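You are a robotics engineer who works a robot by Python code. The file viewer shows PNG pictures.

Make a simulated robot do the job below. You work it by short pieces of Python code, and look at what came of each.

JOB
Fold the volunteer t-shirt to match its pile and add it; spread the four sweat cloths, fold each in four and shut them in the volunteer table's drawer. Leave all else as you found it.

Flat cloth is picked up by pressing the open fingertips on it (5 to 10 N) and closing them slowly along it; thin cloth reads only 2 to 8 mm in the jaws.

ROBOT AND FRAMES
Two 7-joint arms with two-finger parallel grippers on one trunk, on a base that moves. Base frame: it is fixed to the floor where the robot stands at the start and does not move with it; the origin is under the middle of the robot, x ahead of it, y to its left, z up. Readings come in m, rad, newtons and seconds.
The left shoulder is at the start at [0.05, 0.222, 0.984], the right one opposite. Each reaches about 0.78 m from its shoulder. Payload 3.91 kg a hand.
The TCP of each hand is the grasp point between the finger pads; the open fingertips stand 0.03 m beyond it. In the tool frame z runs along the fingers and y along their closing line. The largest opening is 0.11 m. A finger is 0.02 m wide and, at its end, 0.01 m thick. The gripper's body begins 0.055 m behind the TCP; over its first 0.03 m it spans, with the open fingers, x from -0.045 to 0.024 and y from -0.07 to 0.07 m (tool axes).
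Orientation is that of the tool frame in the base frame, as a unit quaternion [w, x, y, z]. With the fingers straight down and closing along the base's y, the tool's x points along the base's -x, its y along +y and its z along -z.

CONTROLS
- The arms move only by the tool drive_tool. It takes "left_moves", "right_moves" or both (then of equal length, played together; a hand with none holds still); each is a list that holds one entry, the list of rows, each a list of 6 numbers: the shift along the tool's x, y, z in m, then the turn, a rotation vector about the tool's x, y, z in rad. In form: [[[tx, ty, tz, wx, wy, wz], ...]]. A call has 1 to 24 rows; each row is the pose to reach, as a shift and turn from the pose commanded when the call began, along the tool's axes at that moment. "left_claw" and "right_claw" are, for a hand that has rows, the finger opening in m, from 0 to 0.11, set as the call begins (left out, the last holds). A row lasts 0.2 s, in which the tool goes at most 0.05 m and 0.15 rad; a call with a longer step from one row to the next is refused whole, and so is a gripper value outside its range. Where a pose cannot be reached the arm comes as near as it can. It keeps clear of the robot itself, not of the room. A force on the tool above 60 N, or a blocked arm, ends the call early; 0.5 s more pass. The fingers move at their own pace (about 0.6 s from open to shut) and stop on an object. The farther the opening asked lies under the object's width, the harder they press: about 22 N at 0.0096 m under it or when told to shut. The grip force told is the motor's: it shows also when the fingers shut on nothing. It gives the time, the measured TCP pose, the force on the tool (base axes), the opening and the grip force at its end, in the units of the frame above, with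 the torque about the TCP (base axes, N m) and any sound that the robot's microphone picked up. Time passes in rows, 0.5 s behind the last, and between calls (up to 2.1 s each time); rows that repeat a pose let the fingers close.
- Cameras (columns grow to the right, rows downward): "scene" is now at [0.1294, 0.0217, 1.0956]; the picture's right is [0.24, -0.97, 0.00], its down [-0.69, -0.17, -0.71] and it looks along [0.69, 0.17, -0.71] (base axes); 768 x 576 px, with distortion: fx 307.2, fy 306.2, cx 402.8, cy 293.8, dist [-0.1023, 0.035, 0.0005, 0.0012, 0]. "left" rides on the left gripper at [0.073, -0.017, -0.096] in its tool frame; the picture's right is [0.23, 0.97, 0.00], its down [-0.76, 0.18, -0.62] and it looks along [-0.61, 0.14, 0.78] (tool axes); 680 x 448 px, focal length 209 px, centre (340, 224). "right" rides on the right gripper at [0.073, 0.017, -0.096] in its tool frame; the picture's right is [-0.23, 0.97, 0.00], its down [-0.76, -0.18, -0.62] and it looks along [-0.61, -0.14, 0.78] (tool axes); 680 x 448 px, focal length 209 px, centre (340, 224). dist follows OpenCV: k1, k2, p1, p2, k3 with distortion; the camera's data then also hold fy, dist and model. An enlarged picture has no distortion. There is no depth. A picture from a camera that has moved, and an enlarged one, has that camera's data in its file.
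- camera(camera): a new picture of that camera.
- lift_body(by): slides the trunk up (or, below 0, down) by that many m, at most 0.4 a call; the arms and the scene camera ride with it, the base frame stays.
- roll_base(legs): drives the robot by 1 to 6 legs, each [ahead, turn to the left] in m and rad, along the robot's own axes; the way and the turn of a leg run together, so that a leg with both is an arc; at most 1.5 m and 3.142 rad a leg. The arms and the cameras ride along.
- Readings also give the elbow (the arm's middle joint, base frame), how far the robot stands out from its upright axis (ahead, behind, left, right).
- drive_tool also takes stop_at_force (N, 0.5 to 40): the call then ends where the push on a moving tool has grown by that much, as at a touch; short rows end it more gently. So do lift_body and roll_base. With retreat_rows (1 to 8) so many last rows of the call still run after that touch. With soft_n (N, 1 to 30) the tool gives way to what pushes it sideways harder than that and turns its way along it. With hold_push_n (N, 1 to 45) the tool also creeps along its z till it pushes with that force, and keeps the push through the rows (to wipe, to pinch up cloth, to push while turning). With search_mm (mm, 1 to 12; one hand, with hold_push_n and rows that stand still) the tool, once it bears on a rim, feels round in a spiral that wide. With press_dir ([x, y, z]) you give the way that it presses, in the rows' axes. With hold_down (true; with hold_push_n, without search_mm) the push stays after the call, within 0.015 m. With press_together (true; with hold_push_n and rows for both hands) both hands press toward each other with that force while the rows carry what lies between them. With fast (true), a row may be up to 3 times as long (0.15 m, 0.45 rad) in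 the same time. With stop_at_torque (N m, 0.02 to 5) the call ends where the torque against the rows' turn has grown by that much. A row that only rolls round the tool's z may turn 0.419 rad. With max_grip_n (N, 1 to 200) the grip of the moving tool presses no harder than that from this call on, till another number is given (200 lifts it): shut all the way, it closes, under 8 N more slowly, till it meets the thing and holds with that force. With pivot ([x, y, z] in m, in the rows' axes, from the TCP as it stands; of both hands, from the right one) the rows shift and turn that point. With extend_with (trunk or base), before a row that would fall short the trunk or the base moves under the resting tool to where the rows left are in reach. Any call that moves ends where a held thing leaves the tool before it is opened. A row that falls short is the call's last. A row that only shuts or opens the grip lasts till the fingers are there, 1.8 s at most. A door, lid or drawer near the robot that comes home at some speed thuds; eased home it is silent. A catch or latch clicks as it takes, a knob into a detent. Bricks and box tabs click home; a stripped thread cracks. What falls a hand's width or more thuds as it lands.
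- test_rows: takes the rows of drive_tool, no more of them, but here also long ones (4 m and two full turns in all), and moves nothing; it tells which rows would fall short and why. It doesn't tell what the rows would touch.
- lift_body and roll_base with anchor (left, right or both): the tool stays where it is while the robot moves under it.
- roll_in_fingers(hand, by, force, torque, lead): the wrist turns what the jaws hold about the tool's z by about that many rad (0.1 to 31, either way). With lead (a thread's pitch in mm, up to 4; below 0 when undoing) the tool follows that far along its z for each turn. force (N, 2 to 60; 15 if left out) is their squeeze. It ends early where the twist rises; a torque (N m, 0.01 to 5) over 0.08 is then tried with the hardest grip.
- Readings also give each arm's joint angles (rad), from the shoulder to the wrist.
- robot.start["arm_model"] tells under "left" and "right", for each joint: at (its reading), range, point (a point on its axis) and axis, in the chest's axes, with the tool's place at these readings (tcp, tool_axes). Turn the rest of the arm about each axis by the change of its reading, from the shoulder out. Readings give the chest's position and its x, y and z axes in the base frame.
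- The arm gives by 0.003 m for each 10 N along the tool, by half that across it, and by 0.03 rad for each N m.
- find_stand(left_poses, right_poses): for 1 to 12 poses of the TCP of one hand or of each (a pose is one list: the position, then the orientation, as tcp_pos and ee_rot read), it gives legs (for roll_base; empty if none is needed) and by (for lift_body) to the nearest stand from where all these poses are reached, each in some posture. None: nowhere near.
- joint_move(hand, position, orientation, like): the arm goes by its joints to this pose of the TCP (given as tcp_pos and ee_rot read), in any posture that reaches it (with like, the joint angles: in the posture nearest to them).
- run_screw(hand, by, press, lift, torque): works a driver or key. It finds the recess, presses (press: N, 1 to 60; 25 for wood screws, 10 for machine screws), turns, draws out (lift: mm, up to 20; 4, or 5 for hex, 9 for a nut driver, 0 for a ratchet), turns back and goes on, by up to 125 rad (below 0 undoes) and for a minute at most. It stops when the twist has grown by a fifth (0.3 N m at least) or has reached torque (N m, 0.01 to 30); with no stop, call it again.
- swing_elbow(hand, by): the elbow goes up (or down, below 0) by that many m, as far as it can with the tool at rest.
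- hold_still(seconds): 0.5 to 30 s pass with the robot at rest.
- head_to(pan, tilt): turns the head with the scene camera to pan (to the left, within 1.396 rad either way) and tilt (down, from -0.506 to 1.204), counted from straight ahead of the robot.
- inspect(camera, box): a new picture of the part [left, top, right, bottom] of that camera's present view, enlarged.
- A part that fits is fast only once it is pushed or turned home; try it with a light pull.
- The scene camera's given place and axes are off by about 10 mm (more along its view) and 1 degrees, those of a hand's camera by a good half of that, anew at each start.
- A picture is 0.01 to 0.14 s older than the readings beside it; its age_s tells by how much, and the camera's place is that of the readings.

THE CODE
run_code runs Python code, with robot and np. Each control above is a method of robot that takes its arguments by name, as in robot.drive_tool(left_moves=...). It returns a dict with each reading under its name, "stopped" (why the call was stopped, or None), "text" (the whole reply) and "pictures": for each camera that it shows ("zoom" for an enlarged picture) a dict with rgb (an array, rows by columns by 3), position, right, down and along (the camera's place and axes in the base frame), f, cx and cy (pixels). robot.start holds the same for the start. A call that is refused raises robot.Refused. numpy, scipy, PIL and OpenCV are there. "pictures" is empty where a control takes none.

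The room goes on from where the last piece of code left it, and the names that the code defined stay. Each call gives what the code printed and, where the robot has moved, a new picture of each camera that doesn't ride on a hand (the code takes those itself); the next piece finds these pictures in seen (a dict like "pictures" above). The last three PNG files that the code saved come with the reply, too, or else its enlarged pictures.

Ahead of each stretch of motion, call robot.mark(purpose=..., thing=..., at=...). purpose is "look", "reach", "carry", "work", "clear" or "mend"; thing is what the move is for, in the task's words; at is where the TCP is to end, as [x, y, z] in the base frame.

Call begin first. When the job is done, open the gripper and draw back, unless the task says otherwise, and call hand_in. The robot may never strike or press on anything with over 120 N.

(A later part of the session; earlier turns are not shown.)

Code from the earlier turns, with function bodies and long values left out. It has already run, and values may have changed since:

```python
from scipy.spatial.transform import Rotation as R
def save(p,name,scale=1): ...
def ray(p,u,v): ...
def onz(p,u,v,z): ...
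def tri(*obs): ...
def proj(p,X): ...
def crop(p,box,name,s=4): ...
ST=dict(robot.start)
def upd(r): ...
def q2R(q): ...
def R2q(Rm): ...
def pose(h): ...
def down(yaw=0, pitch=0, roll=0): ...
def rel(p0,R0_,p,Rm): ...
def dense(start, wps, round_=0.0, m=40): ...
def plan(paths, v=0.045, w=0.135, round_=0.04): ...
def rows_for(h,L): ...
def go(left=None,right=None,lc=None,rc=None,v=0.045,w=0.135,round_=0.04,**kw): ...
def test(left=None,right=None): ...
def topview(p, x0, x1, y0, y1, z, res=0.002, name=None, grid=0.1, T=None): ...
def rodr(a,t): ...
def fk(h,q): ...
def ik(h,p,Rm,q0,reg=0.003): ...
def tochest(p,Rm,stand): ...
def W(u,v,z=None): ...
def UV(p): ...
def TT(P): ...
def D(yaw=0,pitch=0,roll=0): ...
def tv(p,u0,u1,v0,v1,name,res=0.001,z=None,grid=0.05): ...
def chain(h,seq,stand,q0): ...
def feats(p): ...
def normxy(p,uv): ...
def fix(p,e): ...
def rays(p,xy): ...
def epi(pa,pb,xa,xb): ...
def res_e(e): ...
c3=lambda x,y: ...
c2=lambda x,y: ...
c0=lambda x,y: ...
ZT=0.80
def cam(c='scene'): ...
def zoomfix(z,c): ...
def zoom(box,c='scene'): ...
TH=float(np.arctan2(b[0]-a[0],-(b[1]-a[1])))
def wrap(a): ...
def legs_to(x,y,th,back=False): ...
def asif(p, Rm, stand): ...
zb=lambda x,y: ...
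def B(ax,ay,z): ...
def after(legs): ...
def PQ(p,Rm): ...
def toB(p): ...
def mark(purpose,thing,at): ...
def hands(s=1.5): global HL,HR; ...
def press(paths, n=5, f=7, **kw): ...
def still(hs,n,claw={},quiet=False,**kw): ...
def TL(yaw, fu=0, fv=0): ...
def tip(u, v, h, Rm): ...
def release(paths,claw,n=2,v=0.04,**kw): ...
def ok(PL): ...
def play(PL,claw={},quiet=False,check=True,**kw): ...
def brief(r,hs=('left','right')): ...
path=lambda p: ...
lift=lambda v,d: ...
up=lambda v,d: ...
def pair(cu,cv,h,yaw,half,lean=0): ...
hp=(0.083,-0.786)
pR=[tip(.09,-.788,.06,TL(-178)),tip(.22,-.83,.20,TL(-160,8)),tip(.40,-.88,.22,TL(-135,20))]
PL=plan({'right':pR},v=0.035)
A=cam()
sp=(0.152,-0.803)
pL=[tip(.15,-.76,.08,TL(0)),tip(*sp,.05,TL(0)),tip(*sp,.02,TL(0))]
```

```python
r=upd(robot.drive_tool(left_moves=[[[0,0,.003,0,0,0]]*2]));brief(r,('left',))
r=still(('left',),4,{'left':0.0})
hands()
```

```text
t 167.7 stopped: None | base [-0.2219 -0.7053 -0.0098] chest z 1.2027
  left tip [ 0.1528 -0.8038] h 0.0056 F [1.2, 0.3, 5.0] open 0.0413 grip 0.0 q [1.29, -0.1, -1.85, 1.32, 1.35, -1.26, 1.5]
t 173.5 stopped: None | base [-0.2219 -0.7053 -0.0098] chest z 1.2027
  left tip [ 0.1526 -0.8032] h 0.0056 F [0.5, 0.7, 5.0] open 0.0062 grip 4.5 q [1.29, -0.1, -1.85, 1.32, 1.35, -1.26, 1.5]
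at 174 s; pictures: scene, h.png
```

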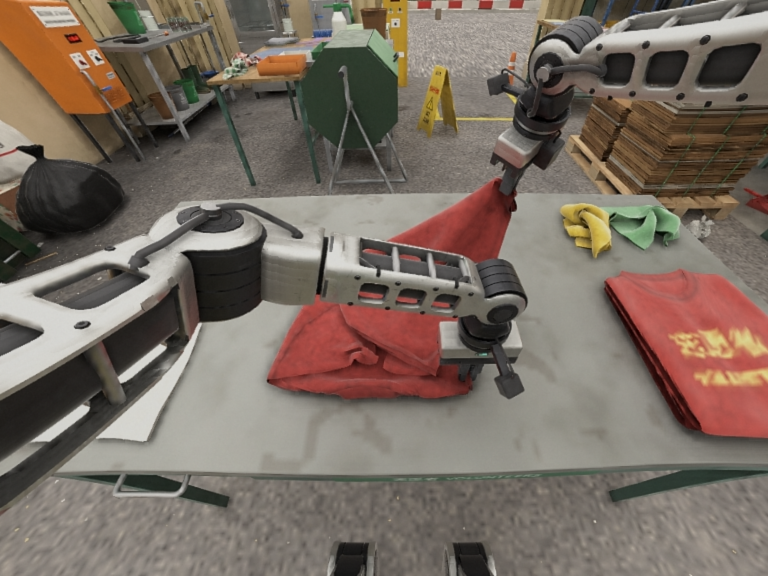

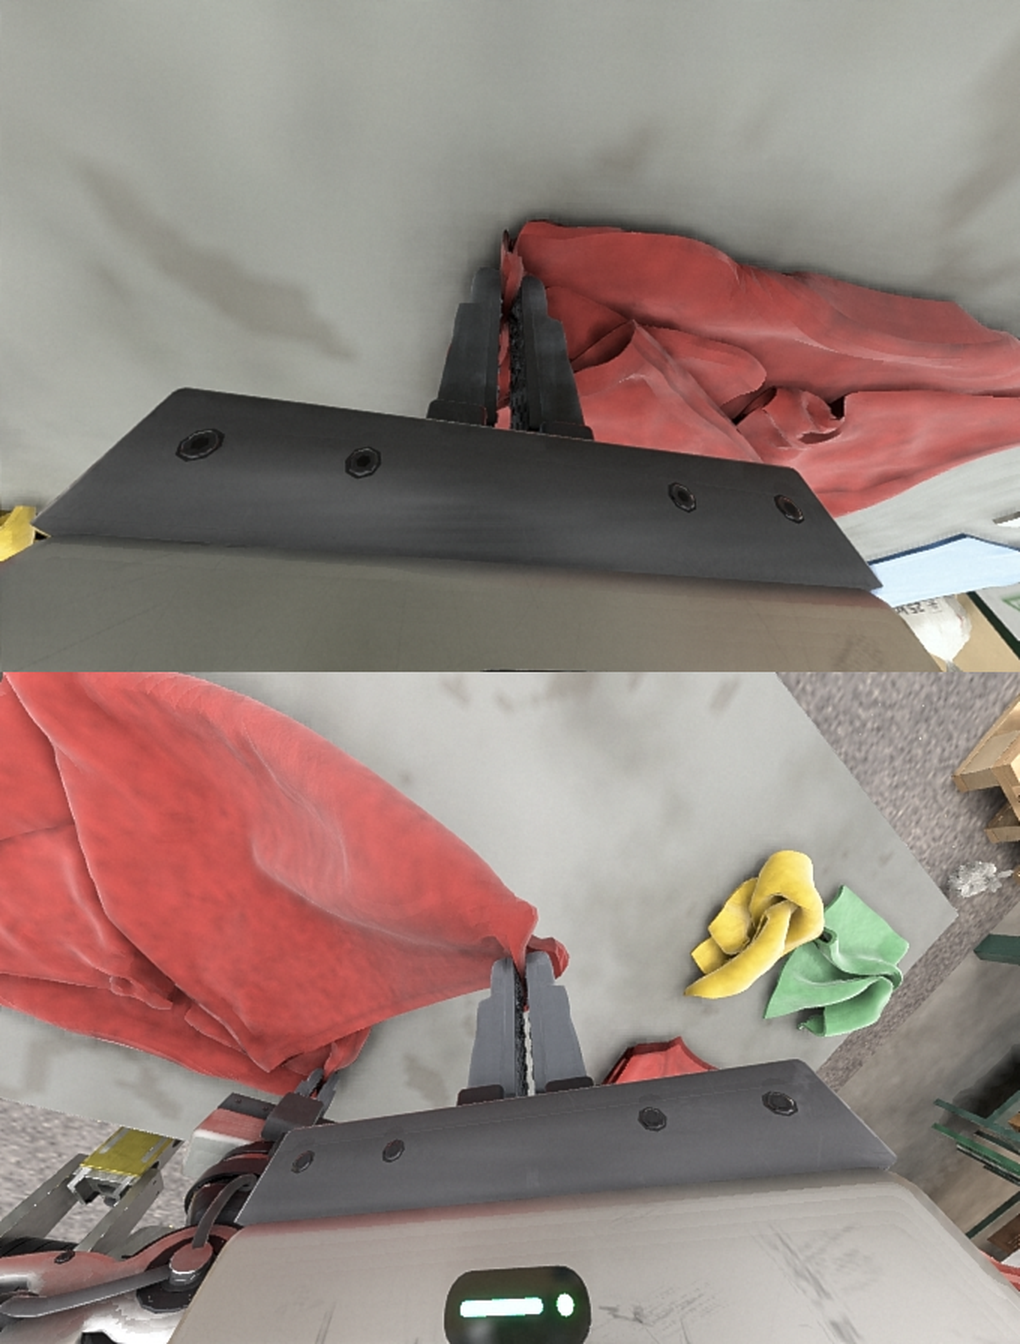

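```python
pL=[tip(.155,-.79,.08,TL(-5)),tip(.18,-.66,.28,TL(-40,12)),tip(.2,-.48,.48,TL(-75,30)),tip(.2,-.41,.56,TL(-90,40))]
pR=[tip(.39,-.89,.25,TL(-132,20)),tip(.32,-.93,.38,TL(-115,25)),tip(.23,-.98,.51,TL(-97,35)),tip(.2,-1.005,.56,TL(-90,40))]
print(test(left=pL,right=pR))
mark('mend','volunteer t-shirt',pL[-1][0])
PL=plan({'left':pL,'right':pR},v=0.04)
r=play(PL,{'left':0.0})
hands()
```

```text
every row is in reach
t 177.6 stopped: None | base [-0.2219 -0.7053 -0.0098] chest z 1.2034
  left tip [ 0.2005 -0.4092] h 0.5586 F [1.5, -4.1, 1.6] open 0.0059 grip 4.4 q [2.3, 1.03, -1.27, 1.76, 1.65, -1.89, -0.83]
  right tip [ 0.1994 -1.0043] h 0.5601 F [0.1, 5.6, -0.4] open 0.0035 grip 21.5 q [2.56, 1.04, -1.62, 1.75, -1.38, 1.74, -0.87]
at 179 s; pictures: scene, h.png
```

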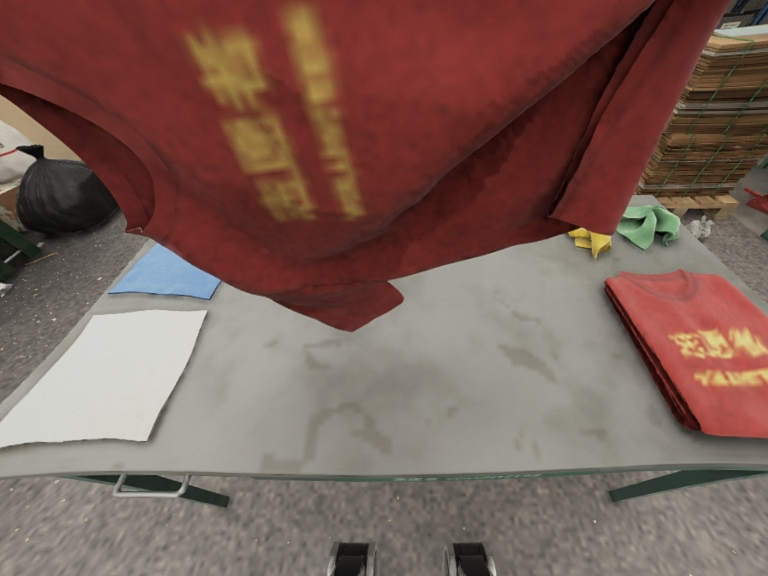

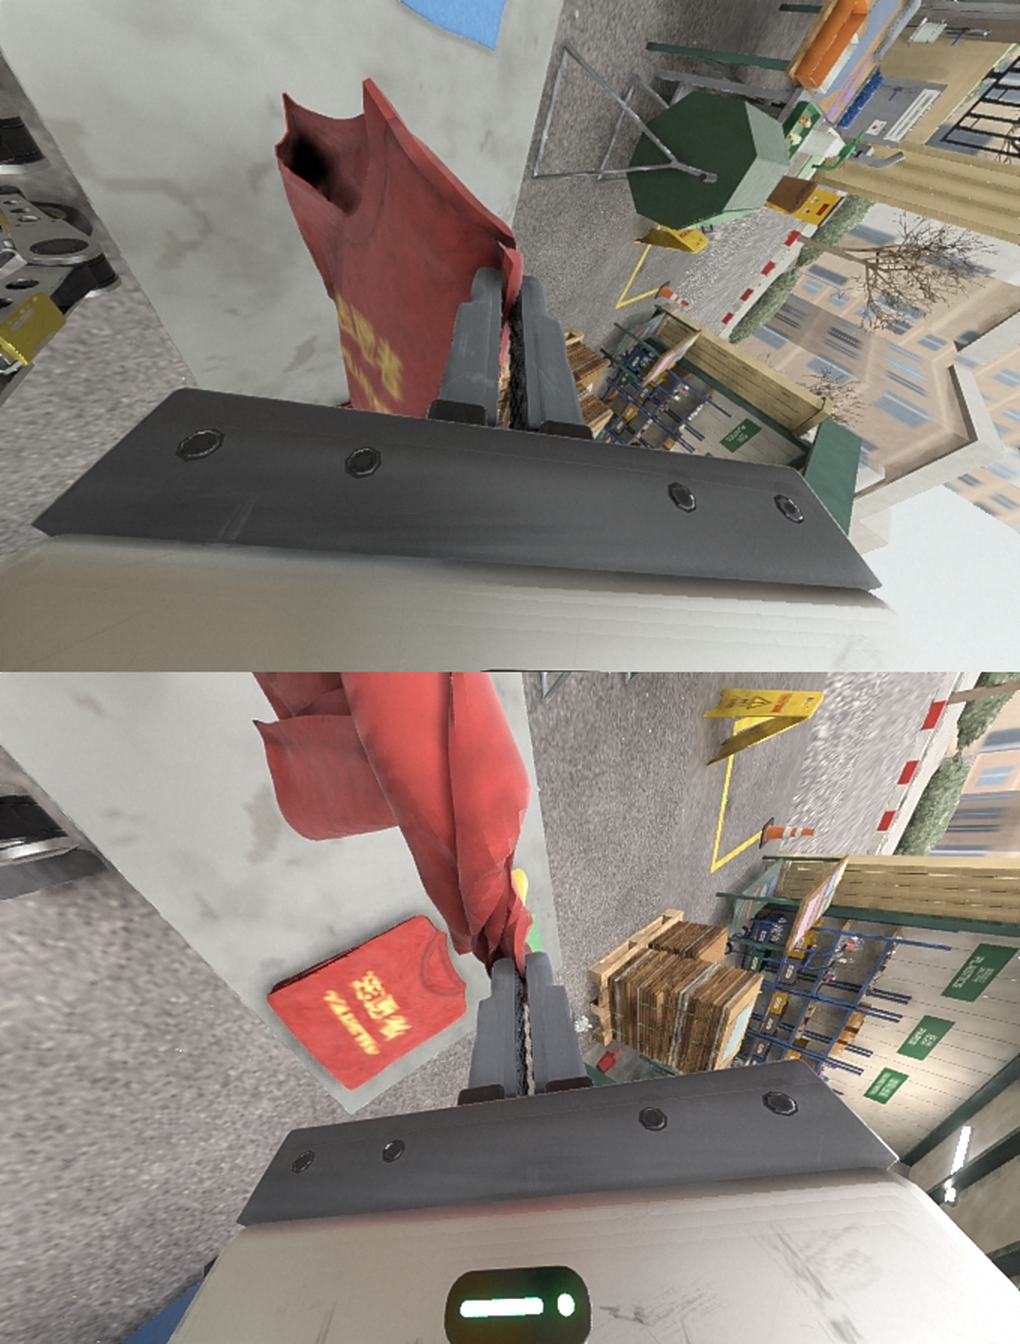

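```python
save(zoom((150,0,450,225),'right'),'a.png',2)
save(zoom((468,0,768,260)),'b.png',1.6)
```

```text
at 180 s; pictures: a.png, b.png
```

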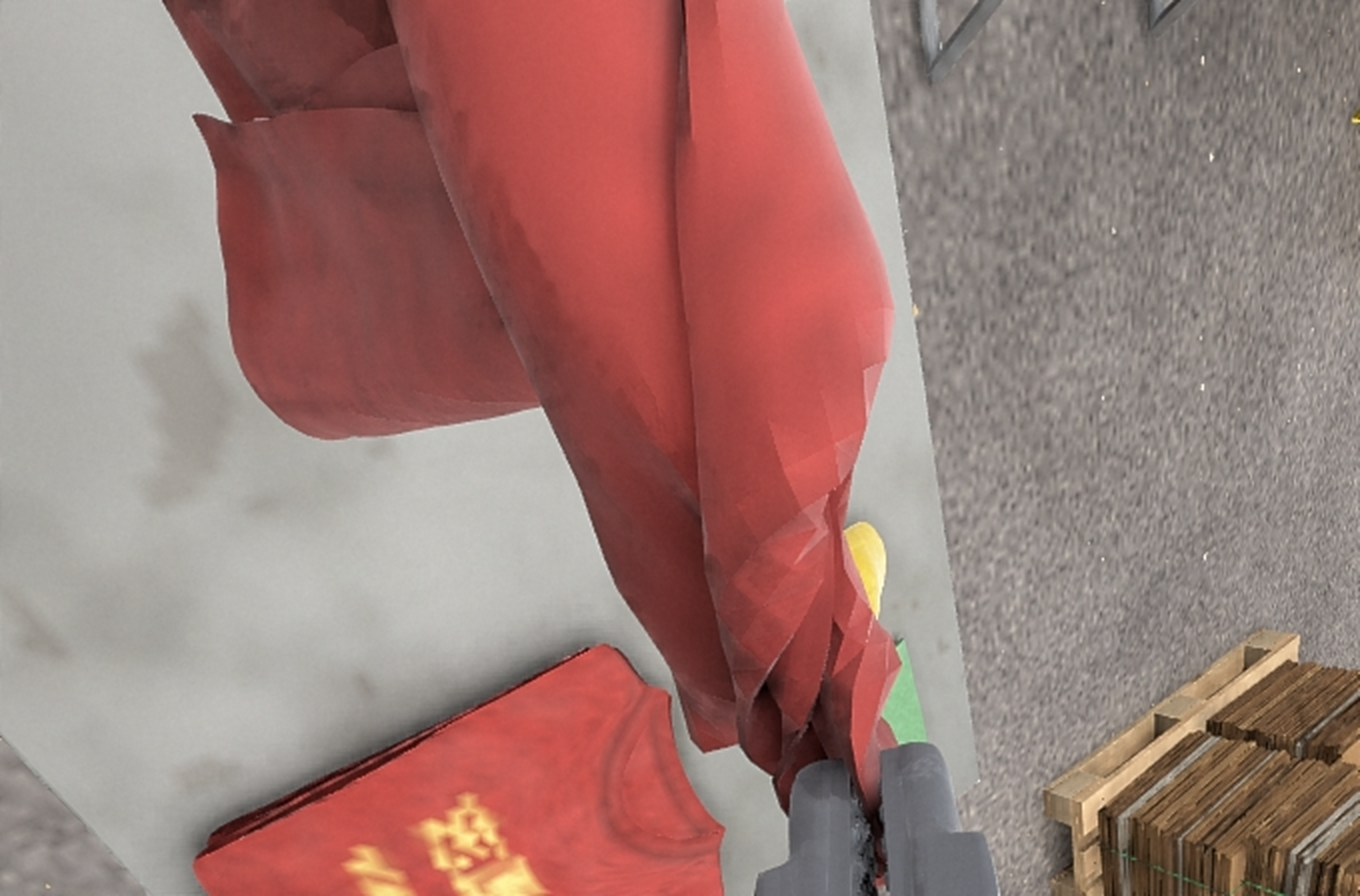

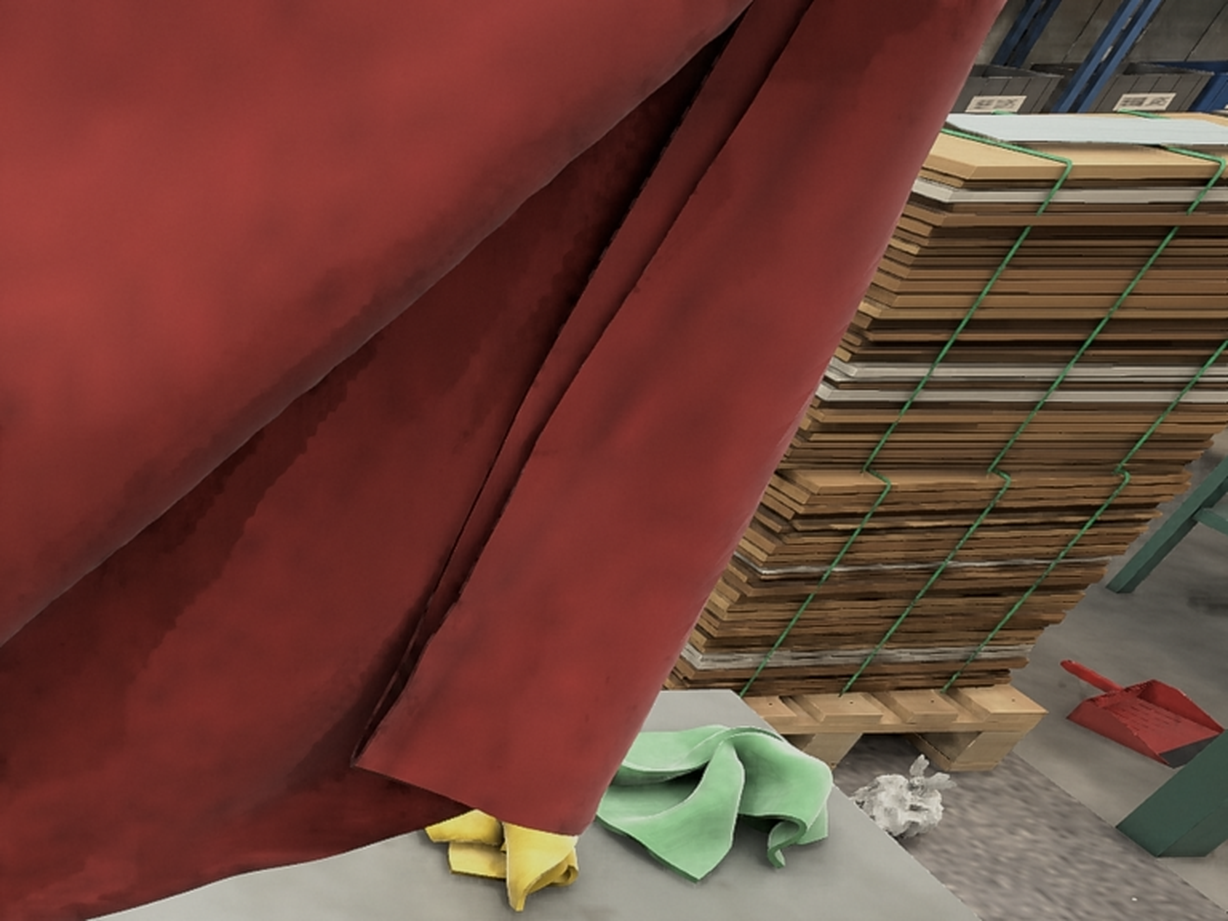

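```python
mark('look','volunteer t-shirt',pose('right')[0])
r=upd(robot.head_to(pan=-0.15,tilt=0.4))
A=cam();uv=proj(A,pose('right')[0])[0];print(uv)
save(zoom((uv[0]-150,max(0,uv[1]-30),uv[0]+70,max(0,uv[1]-30)+165)),'a.png',1.6)
```

```text
[694.5204 117.589 ]
at 181 s; pictures: scene, a.png
```

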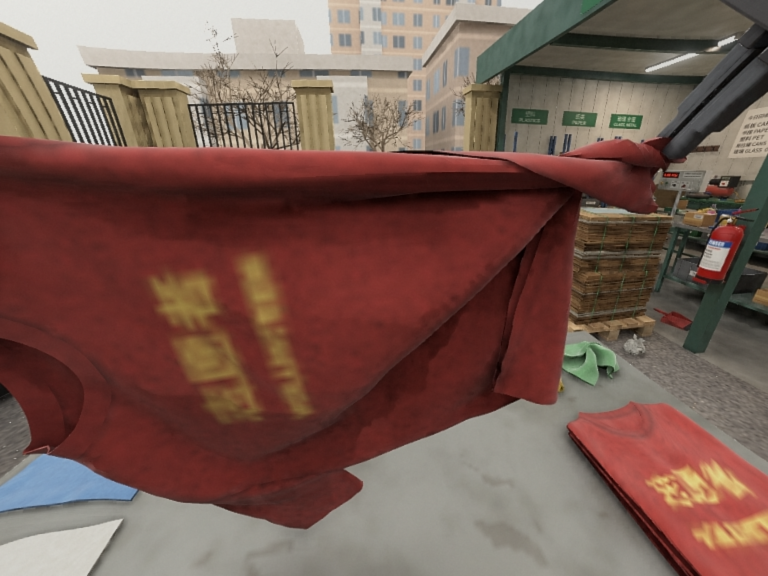

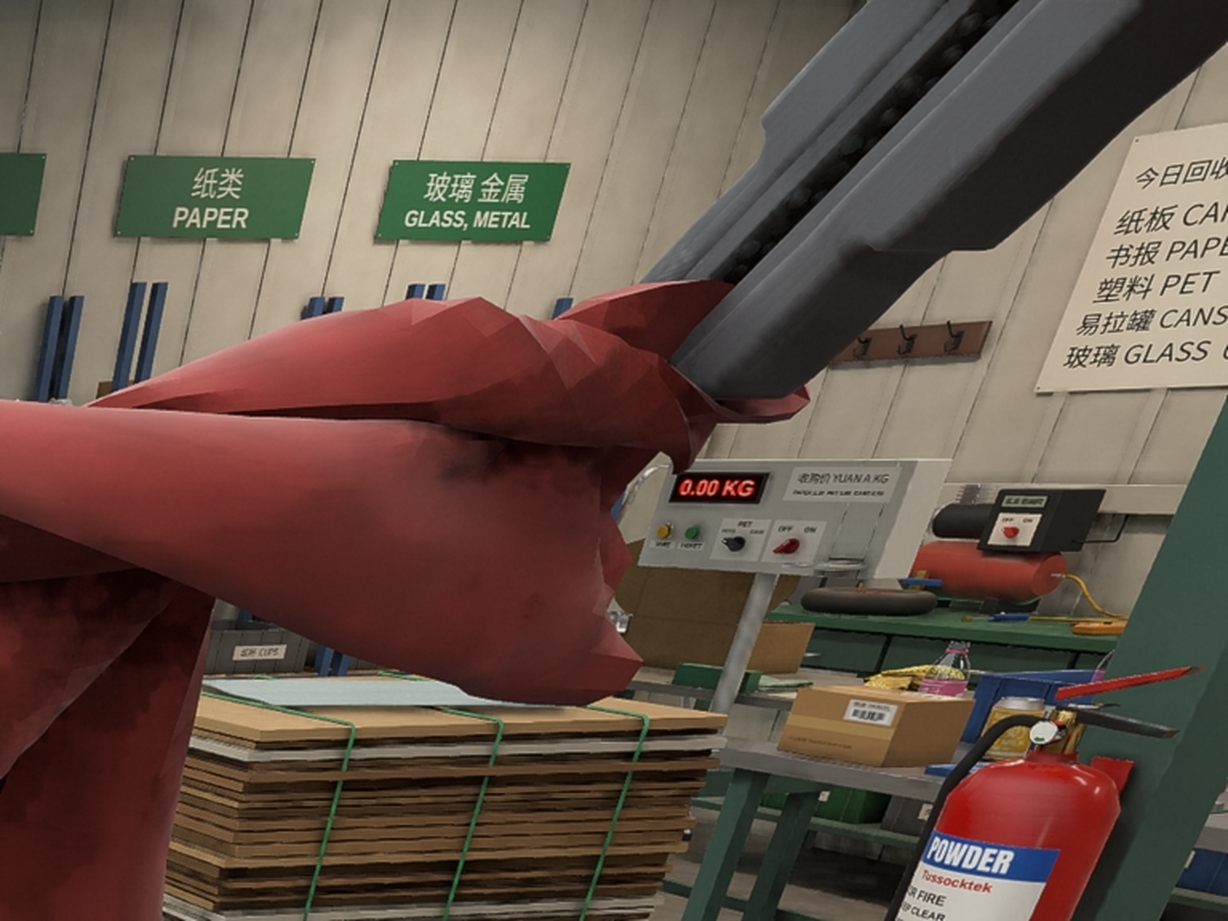

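```python
def spin(h,p_end,z_end,ang,n):
    p0,R0_=pose(h);z0=R0_.apply([0,0,1]);ax=np.cross(z0,z_end);a=np.arcsin(np.linalg.norm(ax));ax=ax/np.linalg.norm(ax)
    t0=p0+R0_.apply([0,0,.03]);L=[]
    for k in range(1,n+1):
        s=k/n;Rm=R.from_rotvec(ax*a*s)*R0_*R.from_rotvec([0,0,ang*s]);L.append((t0+(p_end-t0)*s-Rm.apply([0,0,.03]),Rm))
    return L
for fu,fv,ang in((20,30,3.3),(30,25,3.3),(30,25,3.1)):
    L=spin('right',W(.2,-0.998,ZT+.55),TL(0,fu,fv).apply([0,0,1]),ang,24)
    print(fu,fv,robot.test_rows(right_moves=[rows_for('right',L)])['text'])
    q=np.array(ST['right_joint angles']);stand=(*ST['robot x, y, heading'],ST['chest position'][2])
    for p,Rm in L[3::4]: q,e1,e2=ik('right',*tochest(p,Rm,stand),q)
    print(q,e1,e2)
```

```text
20 30 right hand would fall short: row 23, 24 (row 23: joint 6, 7 at its end (1 is at the shoulder); short by 0.002 m and 1.065 rad; another posture of the arm reaches the last pose; with extend_with the robot looks for a place from which the rows are in reach)
[ 2.5987  1.0332 -1.8864  1.3767 -0.8111  1.6796  2.0638] 1.197067633828376e-05 0.00011027878270244994
30 25 right hand would fall short: row 23, 24 (row 23: joint 7 at its end (1 is at the shoulder); short by 0.0 m and 1.082 rad; another posture of the arm reaches the last pose; with extend_with the robot looks for a place from which the rows are in reach)
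[ 2.6262  1.1131 -1.8264  1.56   -0.9764  1.5813  2.1629] 1.383289050309792e-05 0.00012174454080152497
30 25 every row is in reach
[ 2.6131  1.1146 -1.8084  1.56   -0.9824  1.5864  1.9663] 1.2893297180161673e-05 0.00011326005352725299
at 181 s; pictures: scene
```

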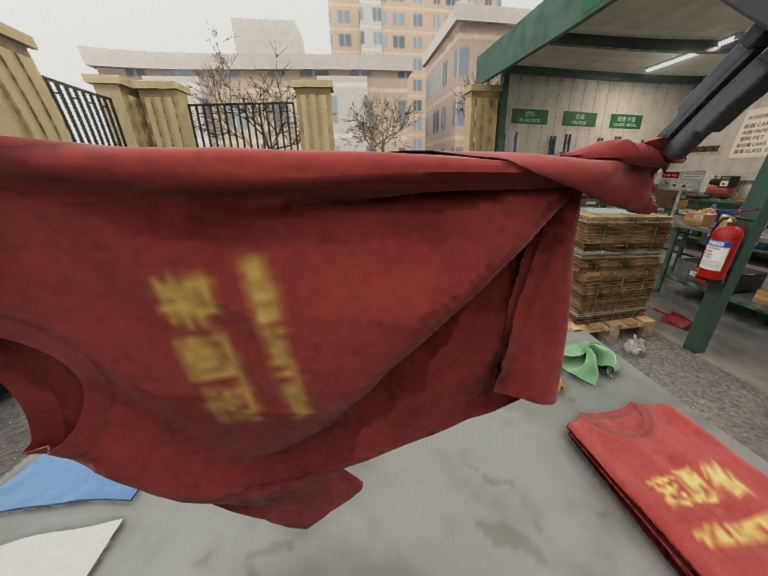

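```python
L=spin('right',W(.2,-1.0,ZT+.555),TL(0,28,25).apply([0,0,1]),3.0,23)
mark('mend','volunteer t-shirt',L[-1][0])
r=play({'right':L})
save(zoom((520,70,768,256)),'a.png',1.6)
```

```text
t 186.3 stopped: None | base [-0.2219 -0.7053 -0.0098] chest z 1.2036
  right tip [ 0.2001 -0.9988] h 0.5550 F [-1.4, 5.8, -2.4] open 0.0035 grip 22.0 q [2.59, 1.09, -1.78, 1.51, -0.97, 1.64, 1.86]
at 187 s; pictures: scene, a.png
```

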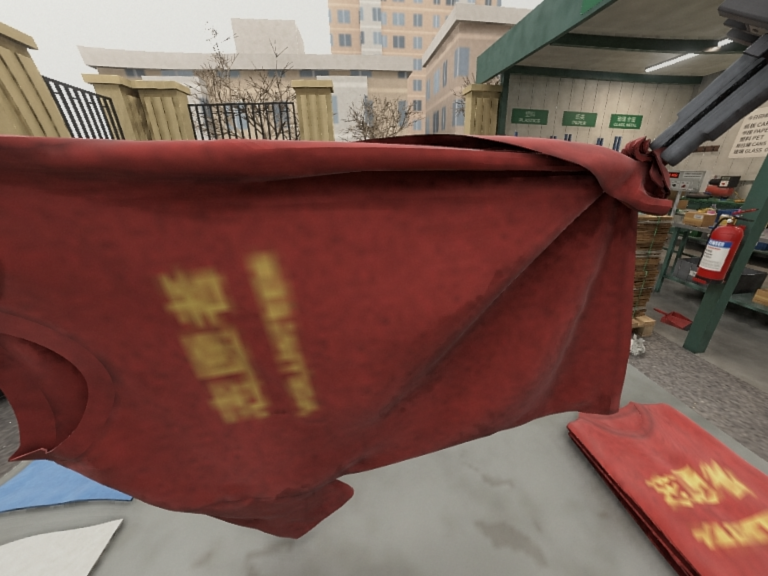

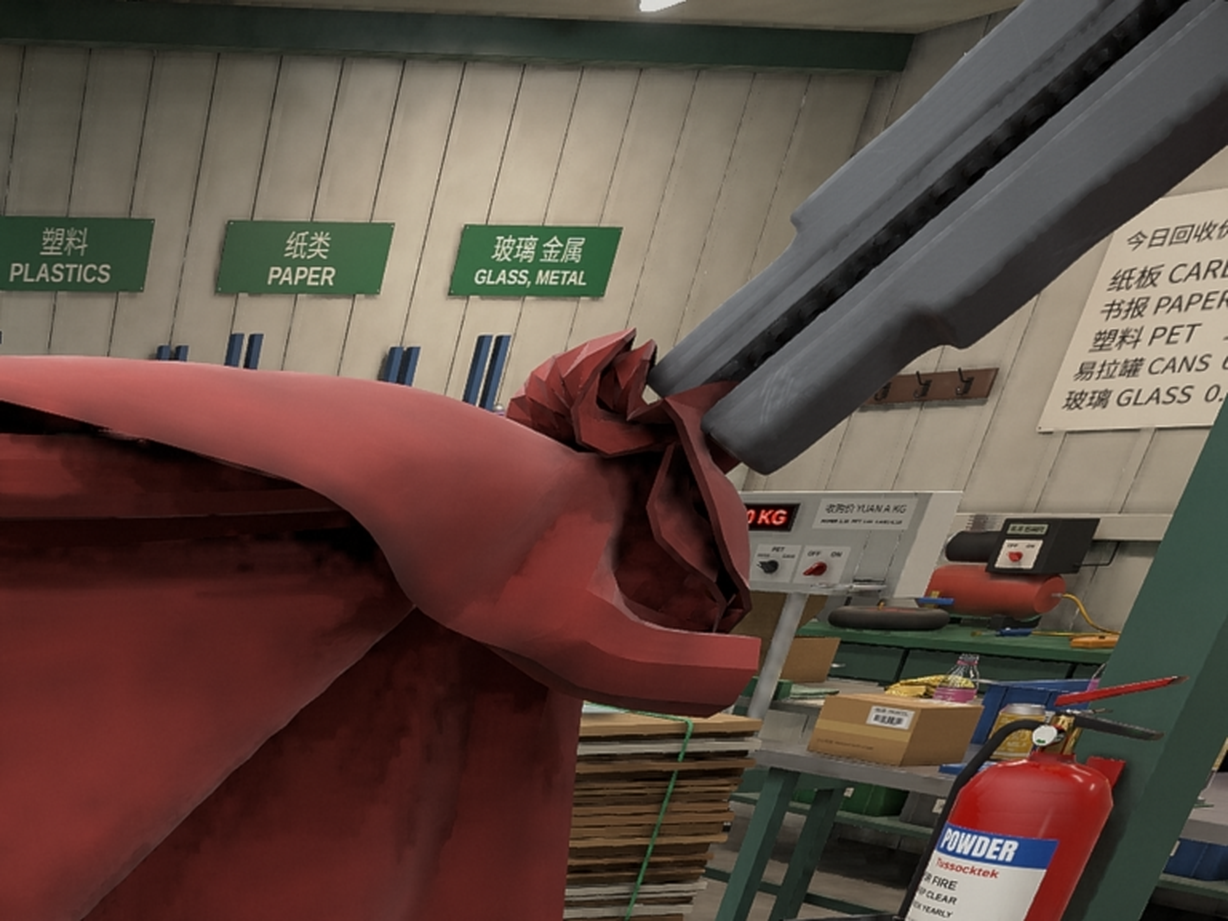

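```python
p,Rm=pose('right');x=R.from_euler('z',-TH).apply(Rm.apply([-1,0,0]));print(np.degrees(np.arctan2(x[1],x[0])))
vl,vr=-0.405,-1.005
pL=[tip(.10,vl,.545,TL(-90,30,-20)),tip(.01,vl,.50,TL(-90,18,-30)),tip(.0,vl,.42,TL(-90,10,-28)),tip(.05,vl,.36,TL(-90,8,-22)),tip(.21,vl,.20,TL(-90,5,-10)),tip(.40,vl,.015,TL(-90,12,0))]
pR=[tip(.10,vr,.545,TL(-275,22,28)),tip(.01,vr,.50,TL(-285,14,30)),tip(.0,vr,.42,TL(-290,8,28)),tip(.05,vr,.36,TL(-295,6,22)),tip(.21,vr,.20,TL(-300,5,10)),tip(.40,vr-.01,.015,TL(-305,12,0))]
print(test(left=pL,right=pR))
```

```text
112.14324836177596
every row is in reach
at 187 s; pictures: scene
```

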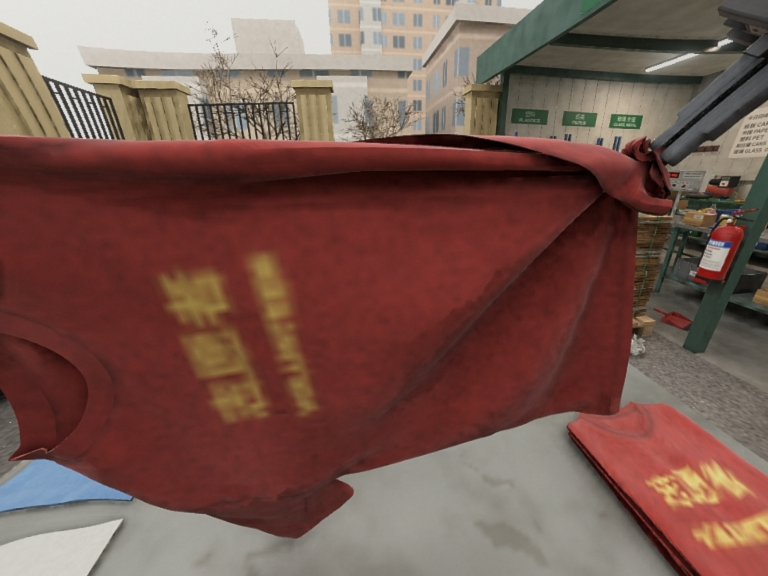

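```python
mark('mend','volunteer t-shirt',pL[-1][0])
r=go(left=pL,right=pR,v=0.03,round_=0.03)
r=upd(robot.head_to(pan=0,tilt=0.85))
hands();A=cam();tv(A,-0.15,0.6,-1.2,-0.25,'a.png',0.0008)
```

```text
t 189.0 stopped: stopped in row 7 (left hand): the held thing left the tool; the commanded pose is now the measured one | base [-0.2219 -0.7053 -0.0098] chest z 1.2034
  left tip [ 0.0259 -0.4047] h 0.5042 F [-0.8, 0.5, 3.2] open 0.0 grip 17.9 q [2.26, 1.48, -1.07, 1.98, 2.38, -1.94, -0.6]
  right tip [ 0.025  -1.0052] h 0.5060 F [0.3, 0.2, -2.0] open 0.0035 grip 21.9 q [2.72, 1.46, -1.62, 1.92, -0.69, 1.93, 2.74]
  # stopped in row 7 (left hand): the held thing left the tool; the commanded pose is now the measured one
at 194 s; pictures: scene, h.png, a.png
```

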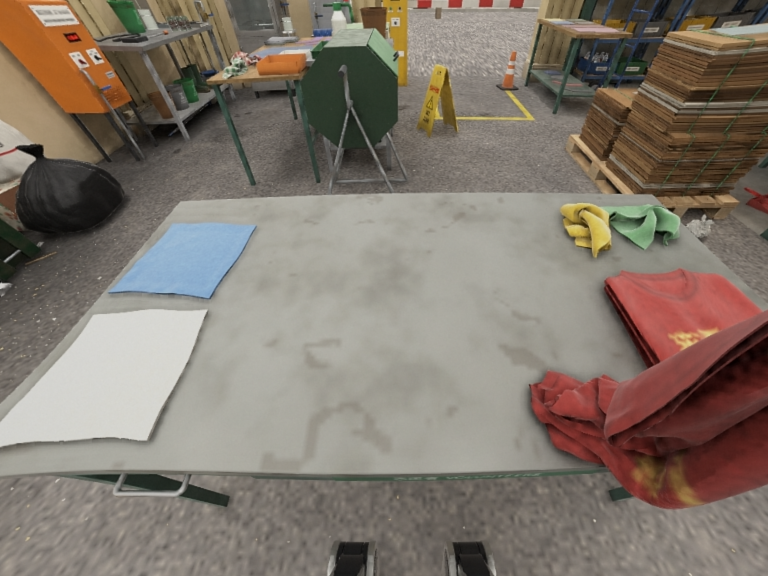

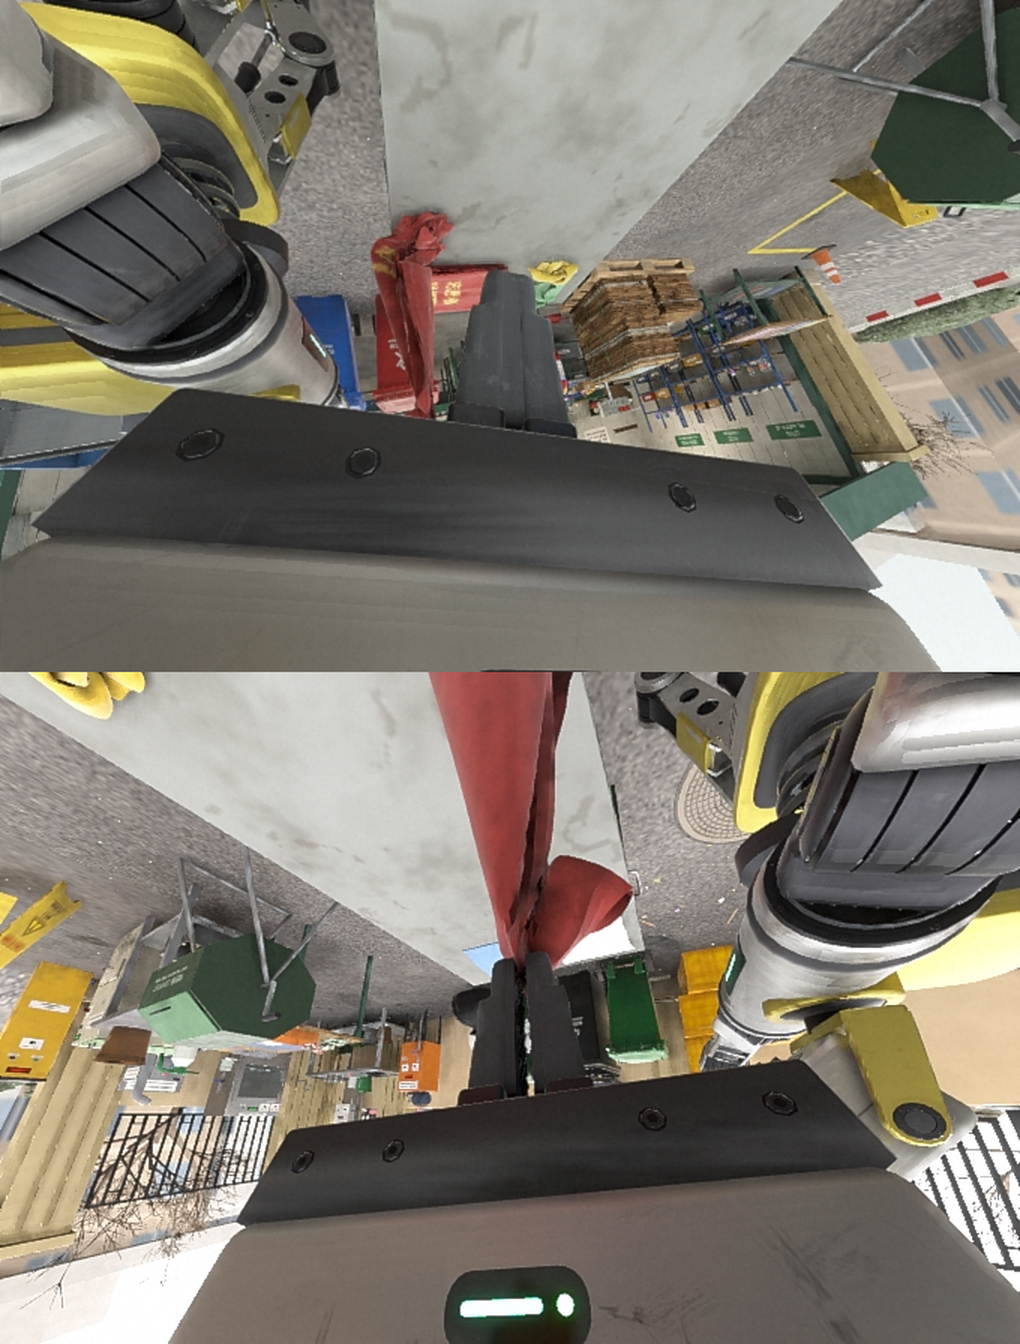

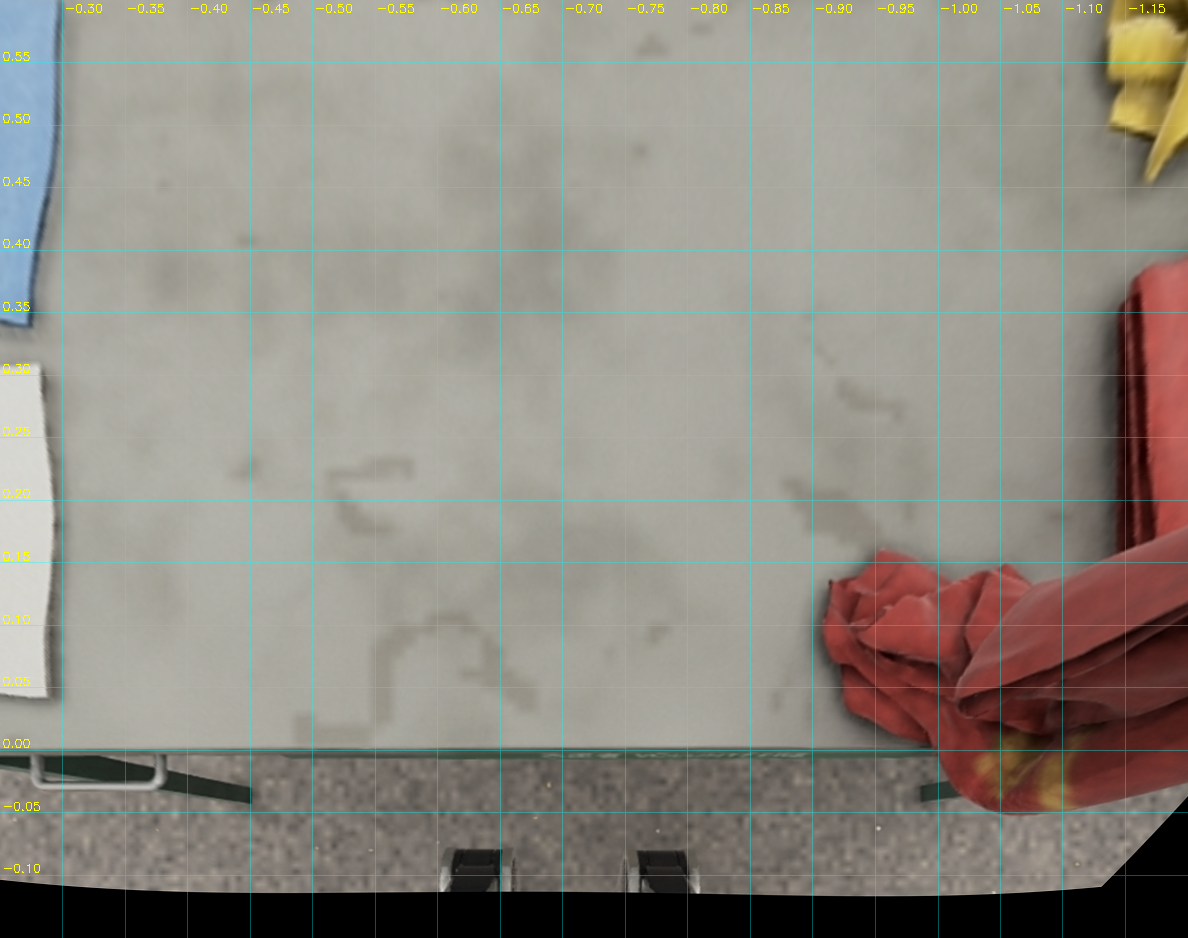

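```python
pR=[tip(.12,-.95,.58,TL(-240,35,25)),tip(.22,-.78,.66,TL(-185,50,25)),tip(.27,-.62,.70,TL(-135,55,25))]
pL=[tip(.08,-.38,.42,TL(-80,20,-20)),tip(.14,-.34,.30,TL(-60,15,-10)),tip(.16,-.32,.22,TL(-45,10,0))]
print(test(left=pL,right=pR))
mark('mend','volunteer t-shirt',pR[-1][0])
r=go(left=pL,right=pR,lc=0.06,v=0.04)
save(zoom((200,0,600,420)),'a.png',1.6);hands()
```

```text
every row is in reach
t 202.2 stopped: None | base [-0.2219 -0.7053 -0.0098] chest z 1.2033
  left tip [ 0.1608 -0.3195] h 0.2200 F [-1.7, -0.5, 2.0] open 0.0597 grip 0.0 q [1.61, 1.52, -1.5, 2.06, 1.53, -1.52, -0.24]
  right tip [ 0.2708 -0.6202] h 0.7003 F [1.4, 1.5, -2.1] open 0.0031 grip 22.2 q [2.49, 0.02, -1.44, 0.96, -1.5, 1.33, 0.32]
at 205 s; pictures: scene, a.png, h.png
```

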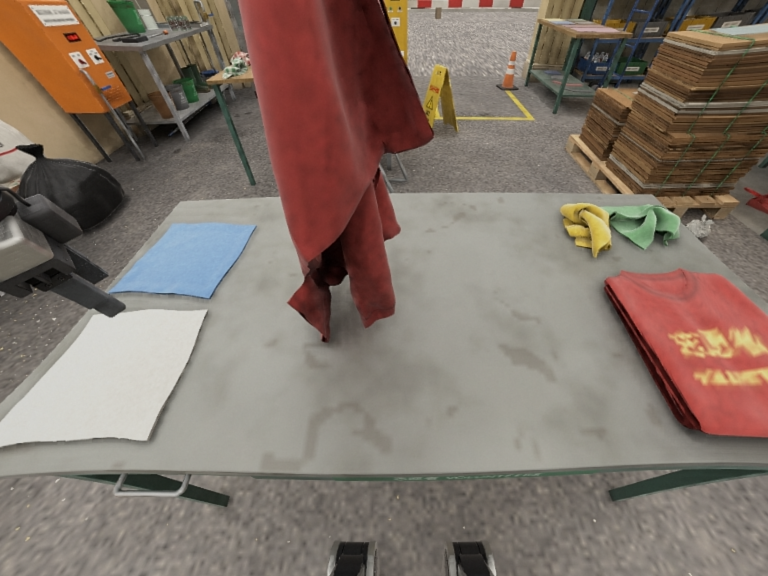

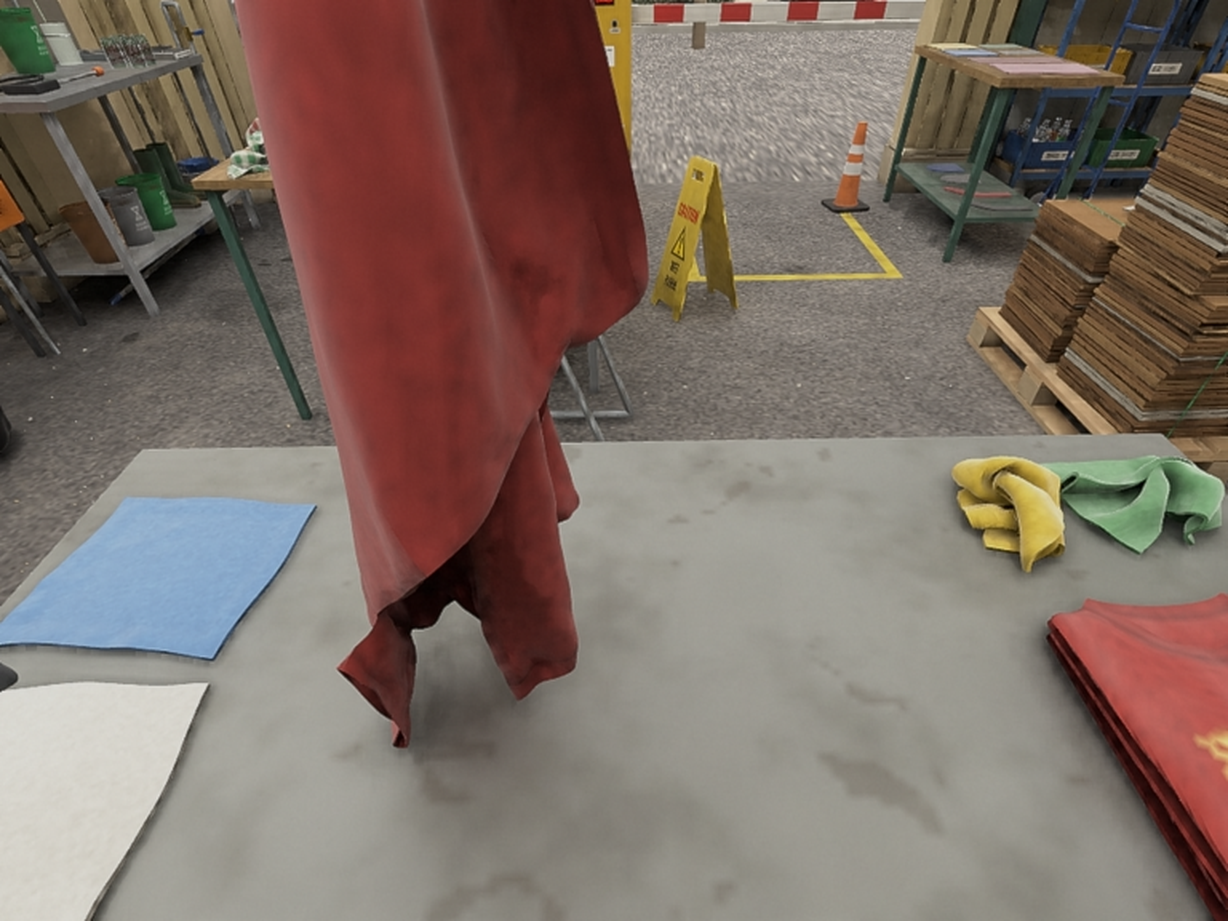

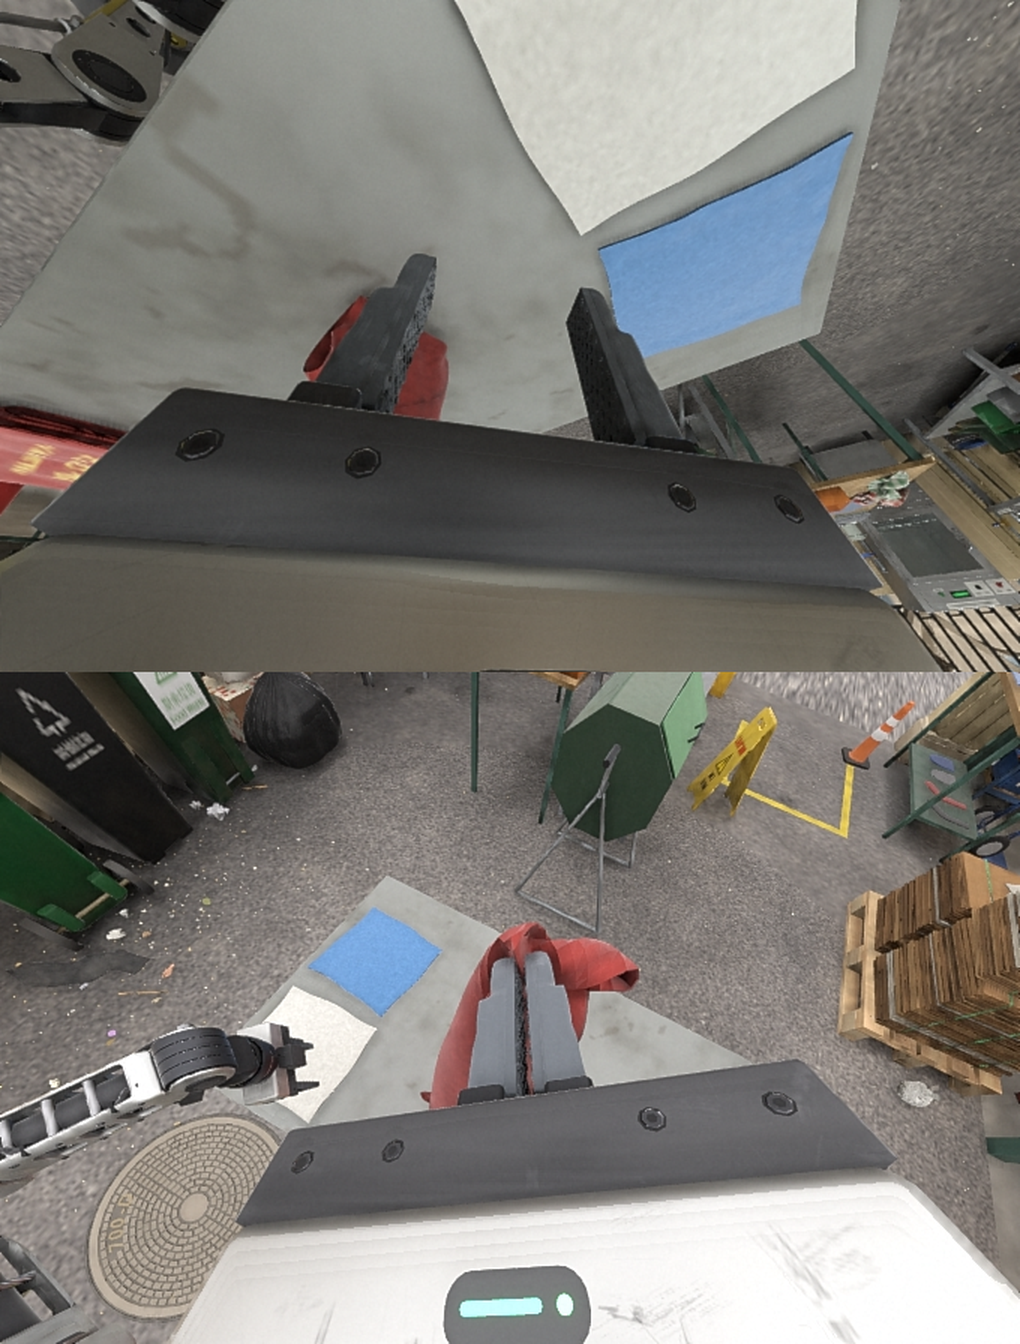

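```python
pR=[tip(.2,-.53,.68,TL(-130,50,30)),tip(.2,-.54,.62,TL(-130,48,30)),tip(.30,-.79,.32,TL(-115,30,10)),tip(.40,-1.04,.04,TL(-100,18,0))]
pL=[tip(.15,-.27,.22,TL(-45,10,0))]*4
print(test(right=pR))
mark('mend','volunteer t-shirt',pR[-1][0])
r=go(right=pR,v=0.04)
A=cam();Z=zoom((200,200,680,480));tv(Z,-0.05,0.6,-1.15,-0.3,'a.png',0.0007)
```

```text
every row is in reach
t 212.9 stopped: None | base [-0.2219 -0.7053 -0.0098] chest z 1.2037
  right tip [ 0.4004 -1.037 ] h 0.0384 F [-0.8, 4.5, 0.7] open 0.0031 grip 21.8 q [1.44, 0.64, -1.94, 0.94, -1.49, 0.84, -1.06]
at 214 s; pictures: scene, a.png
```

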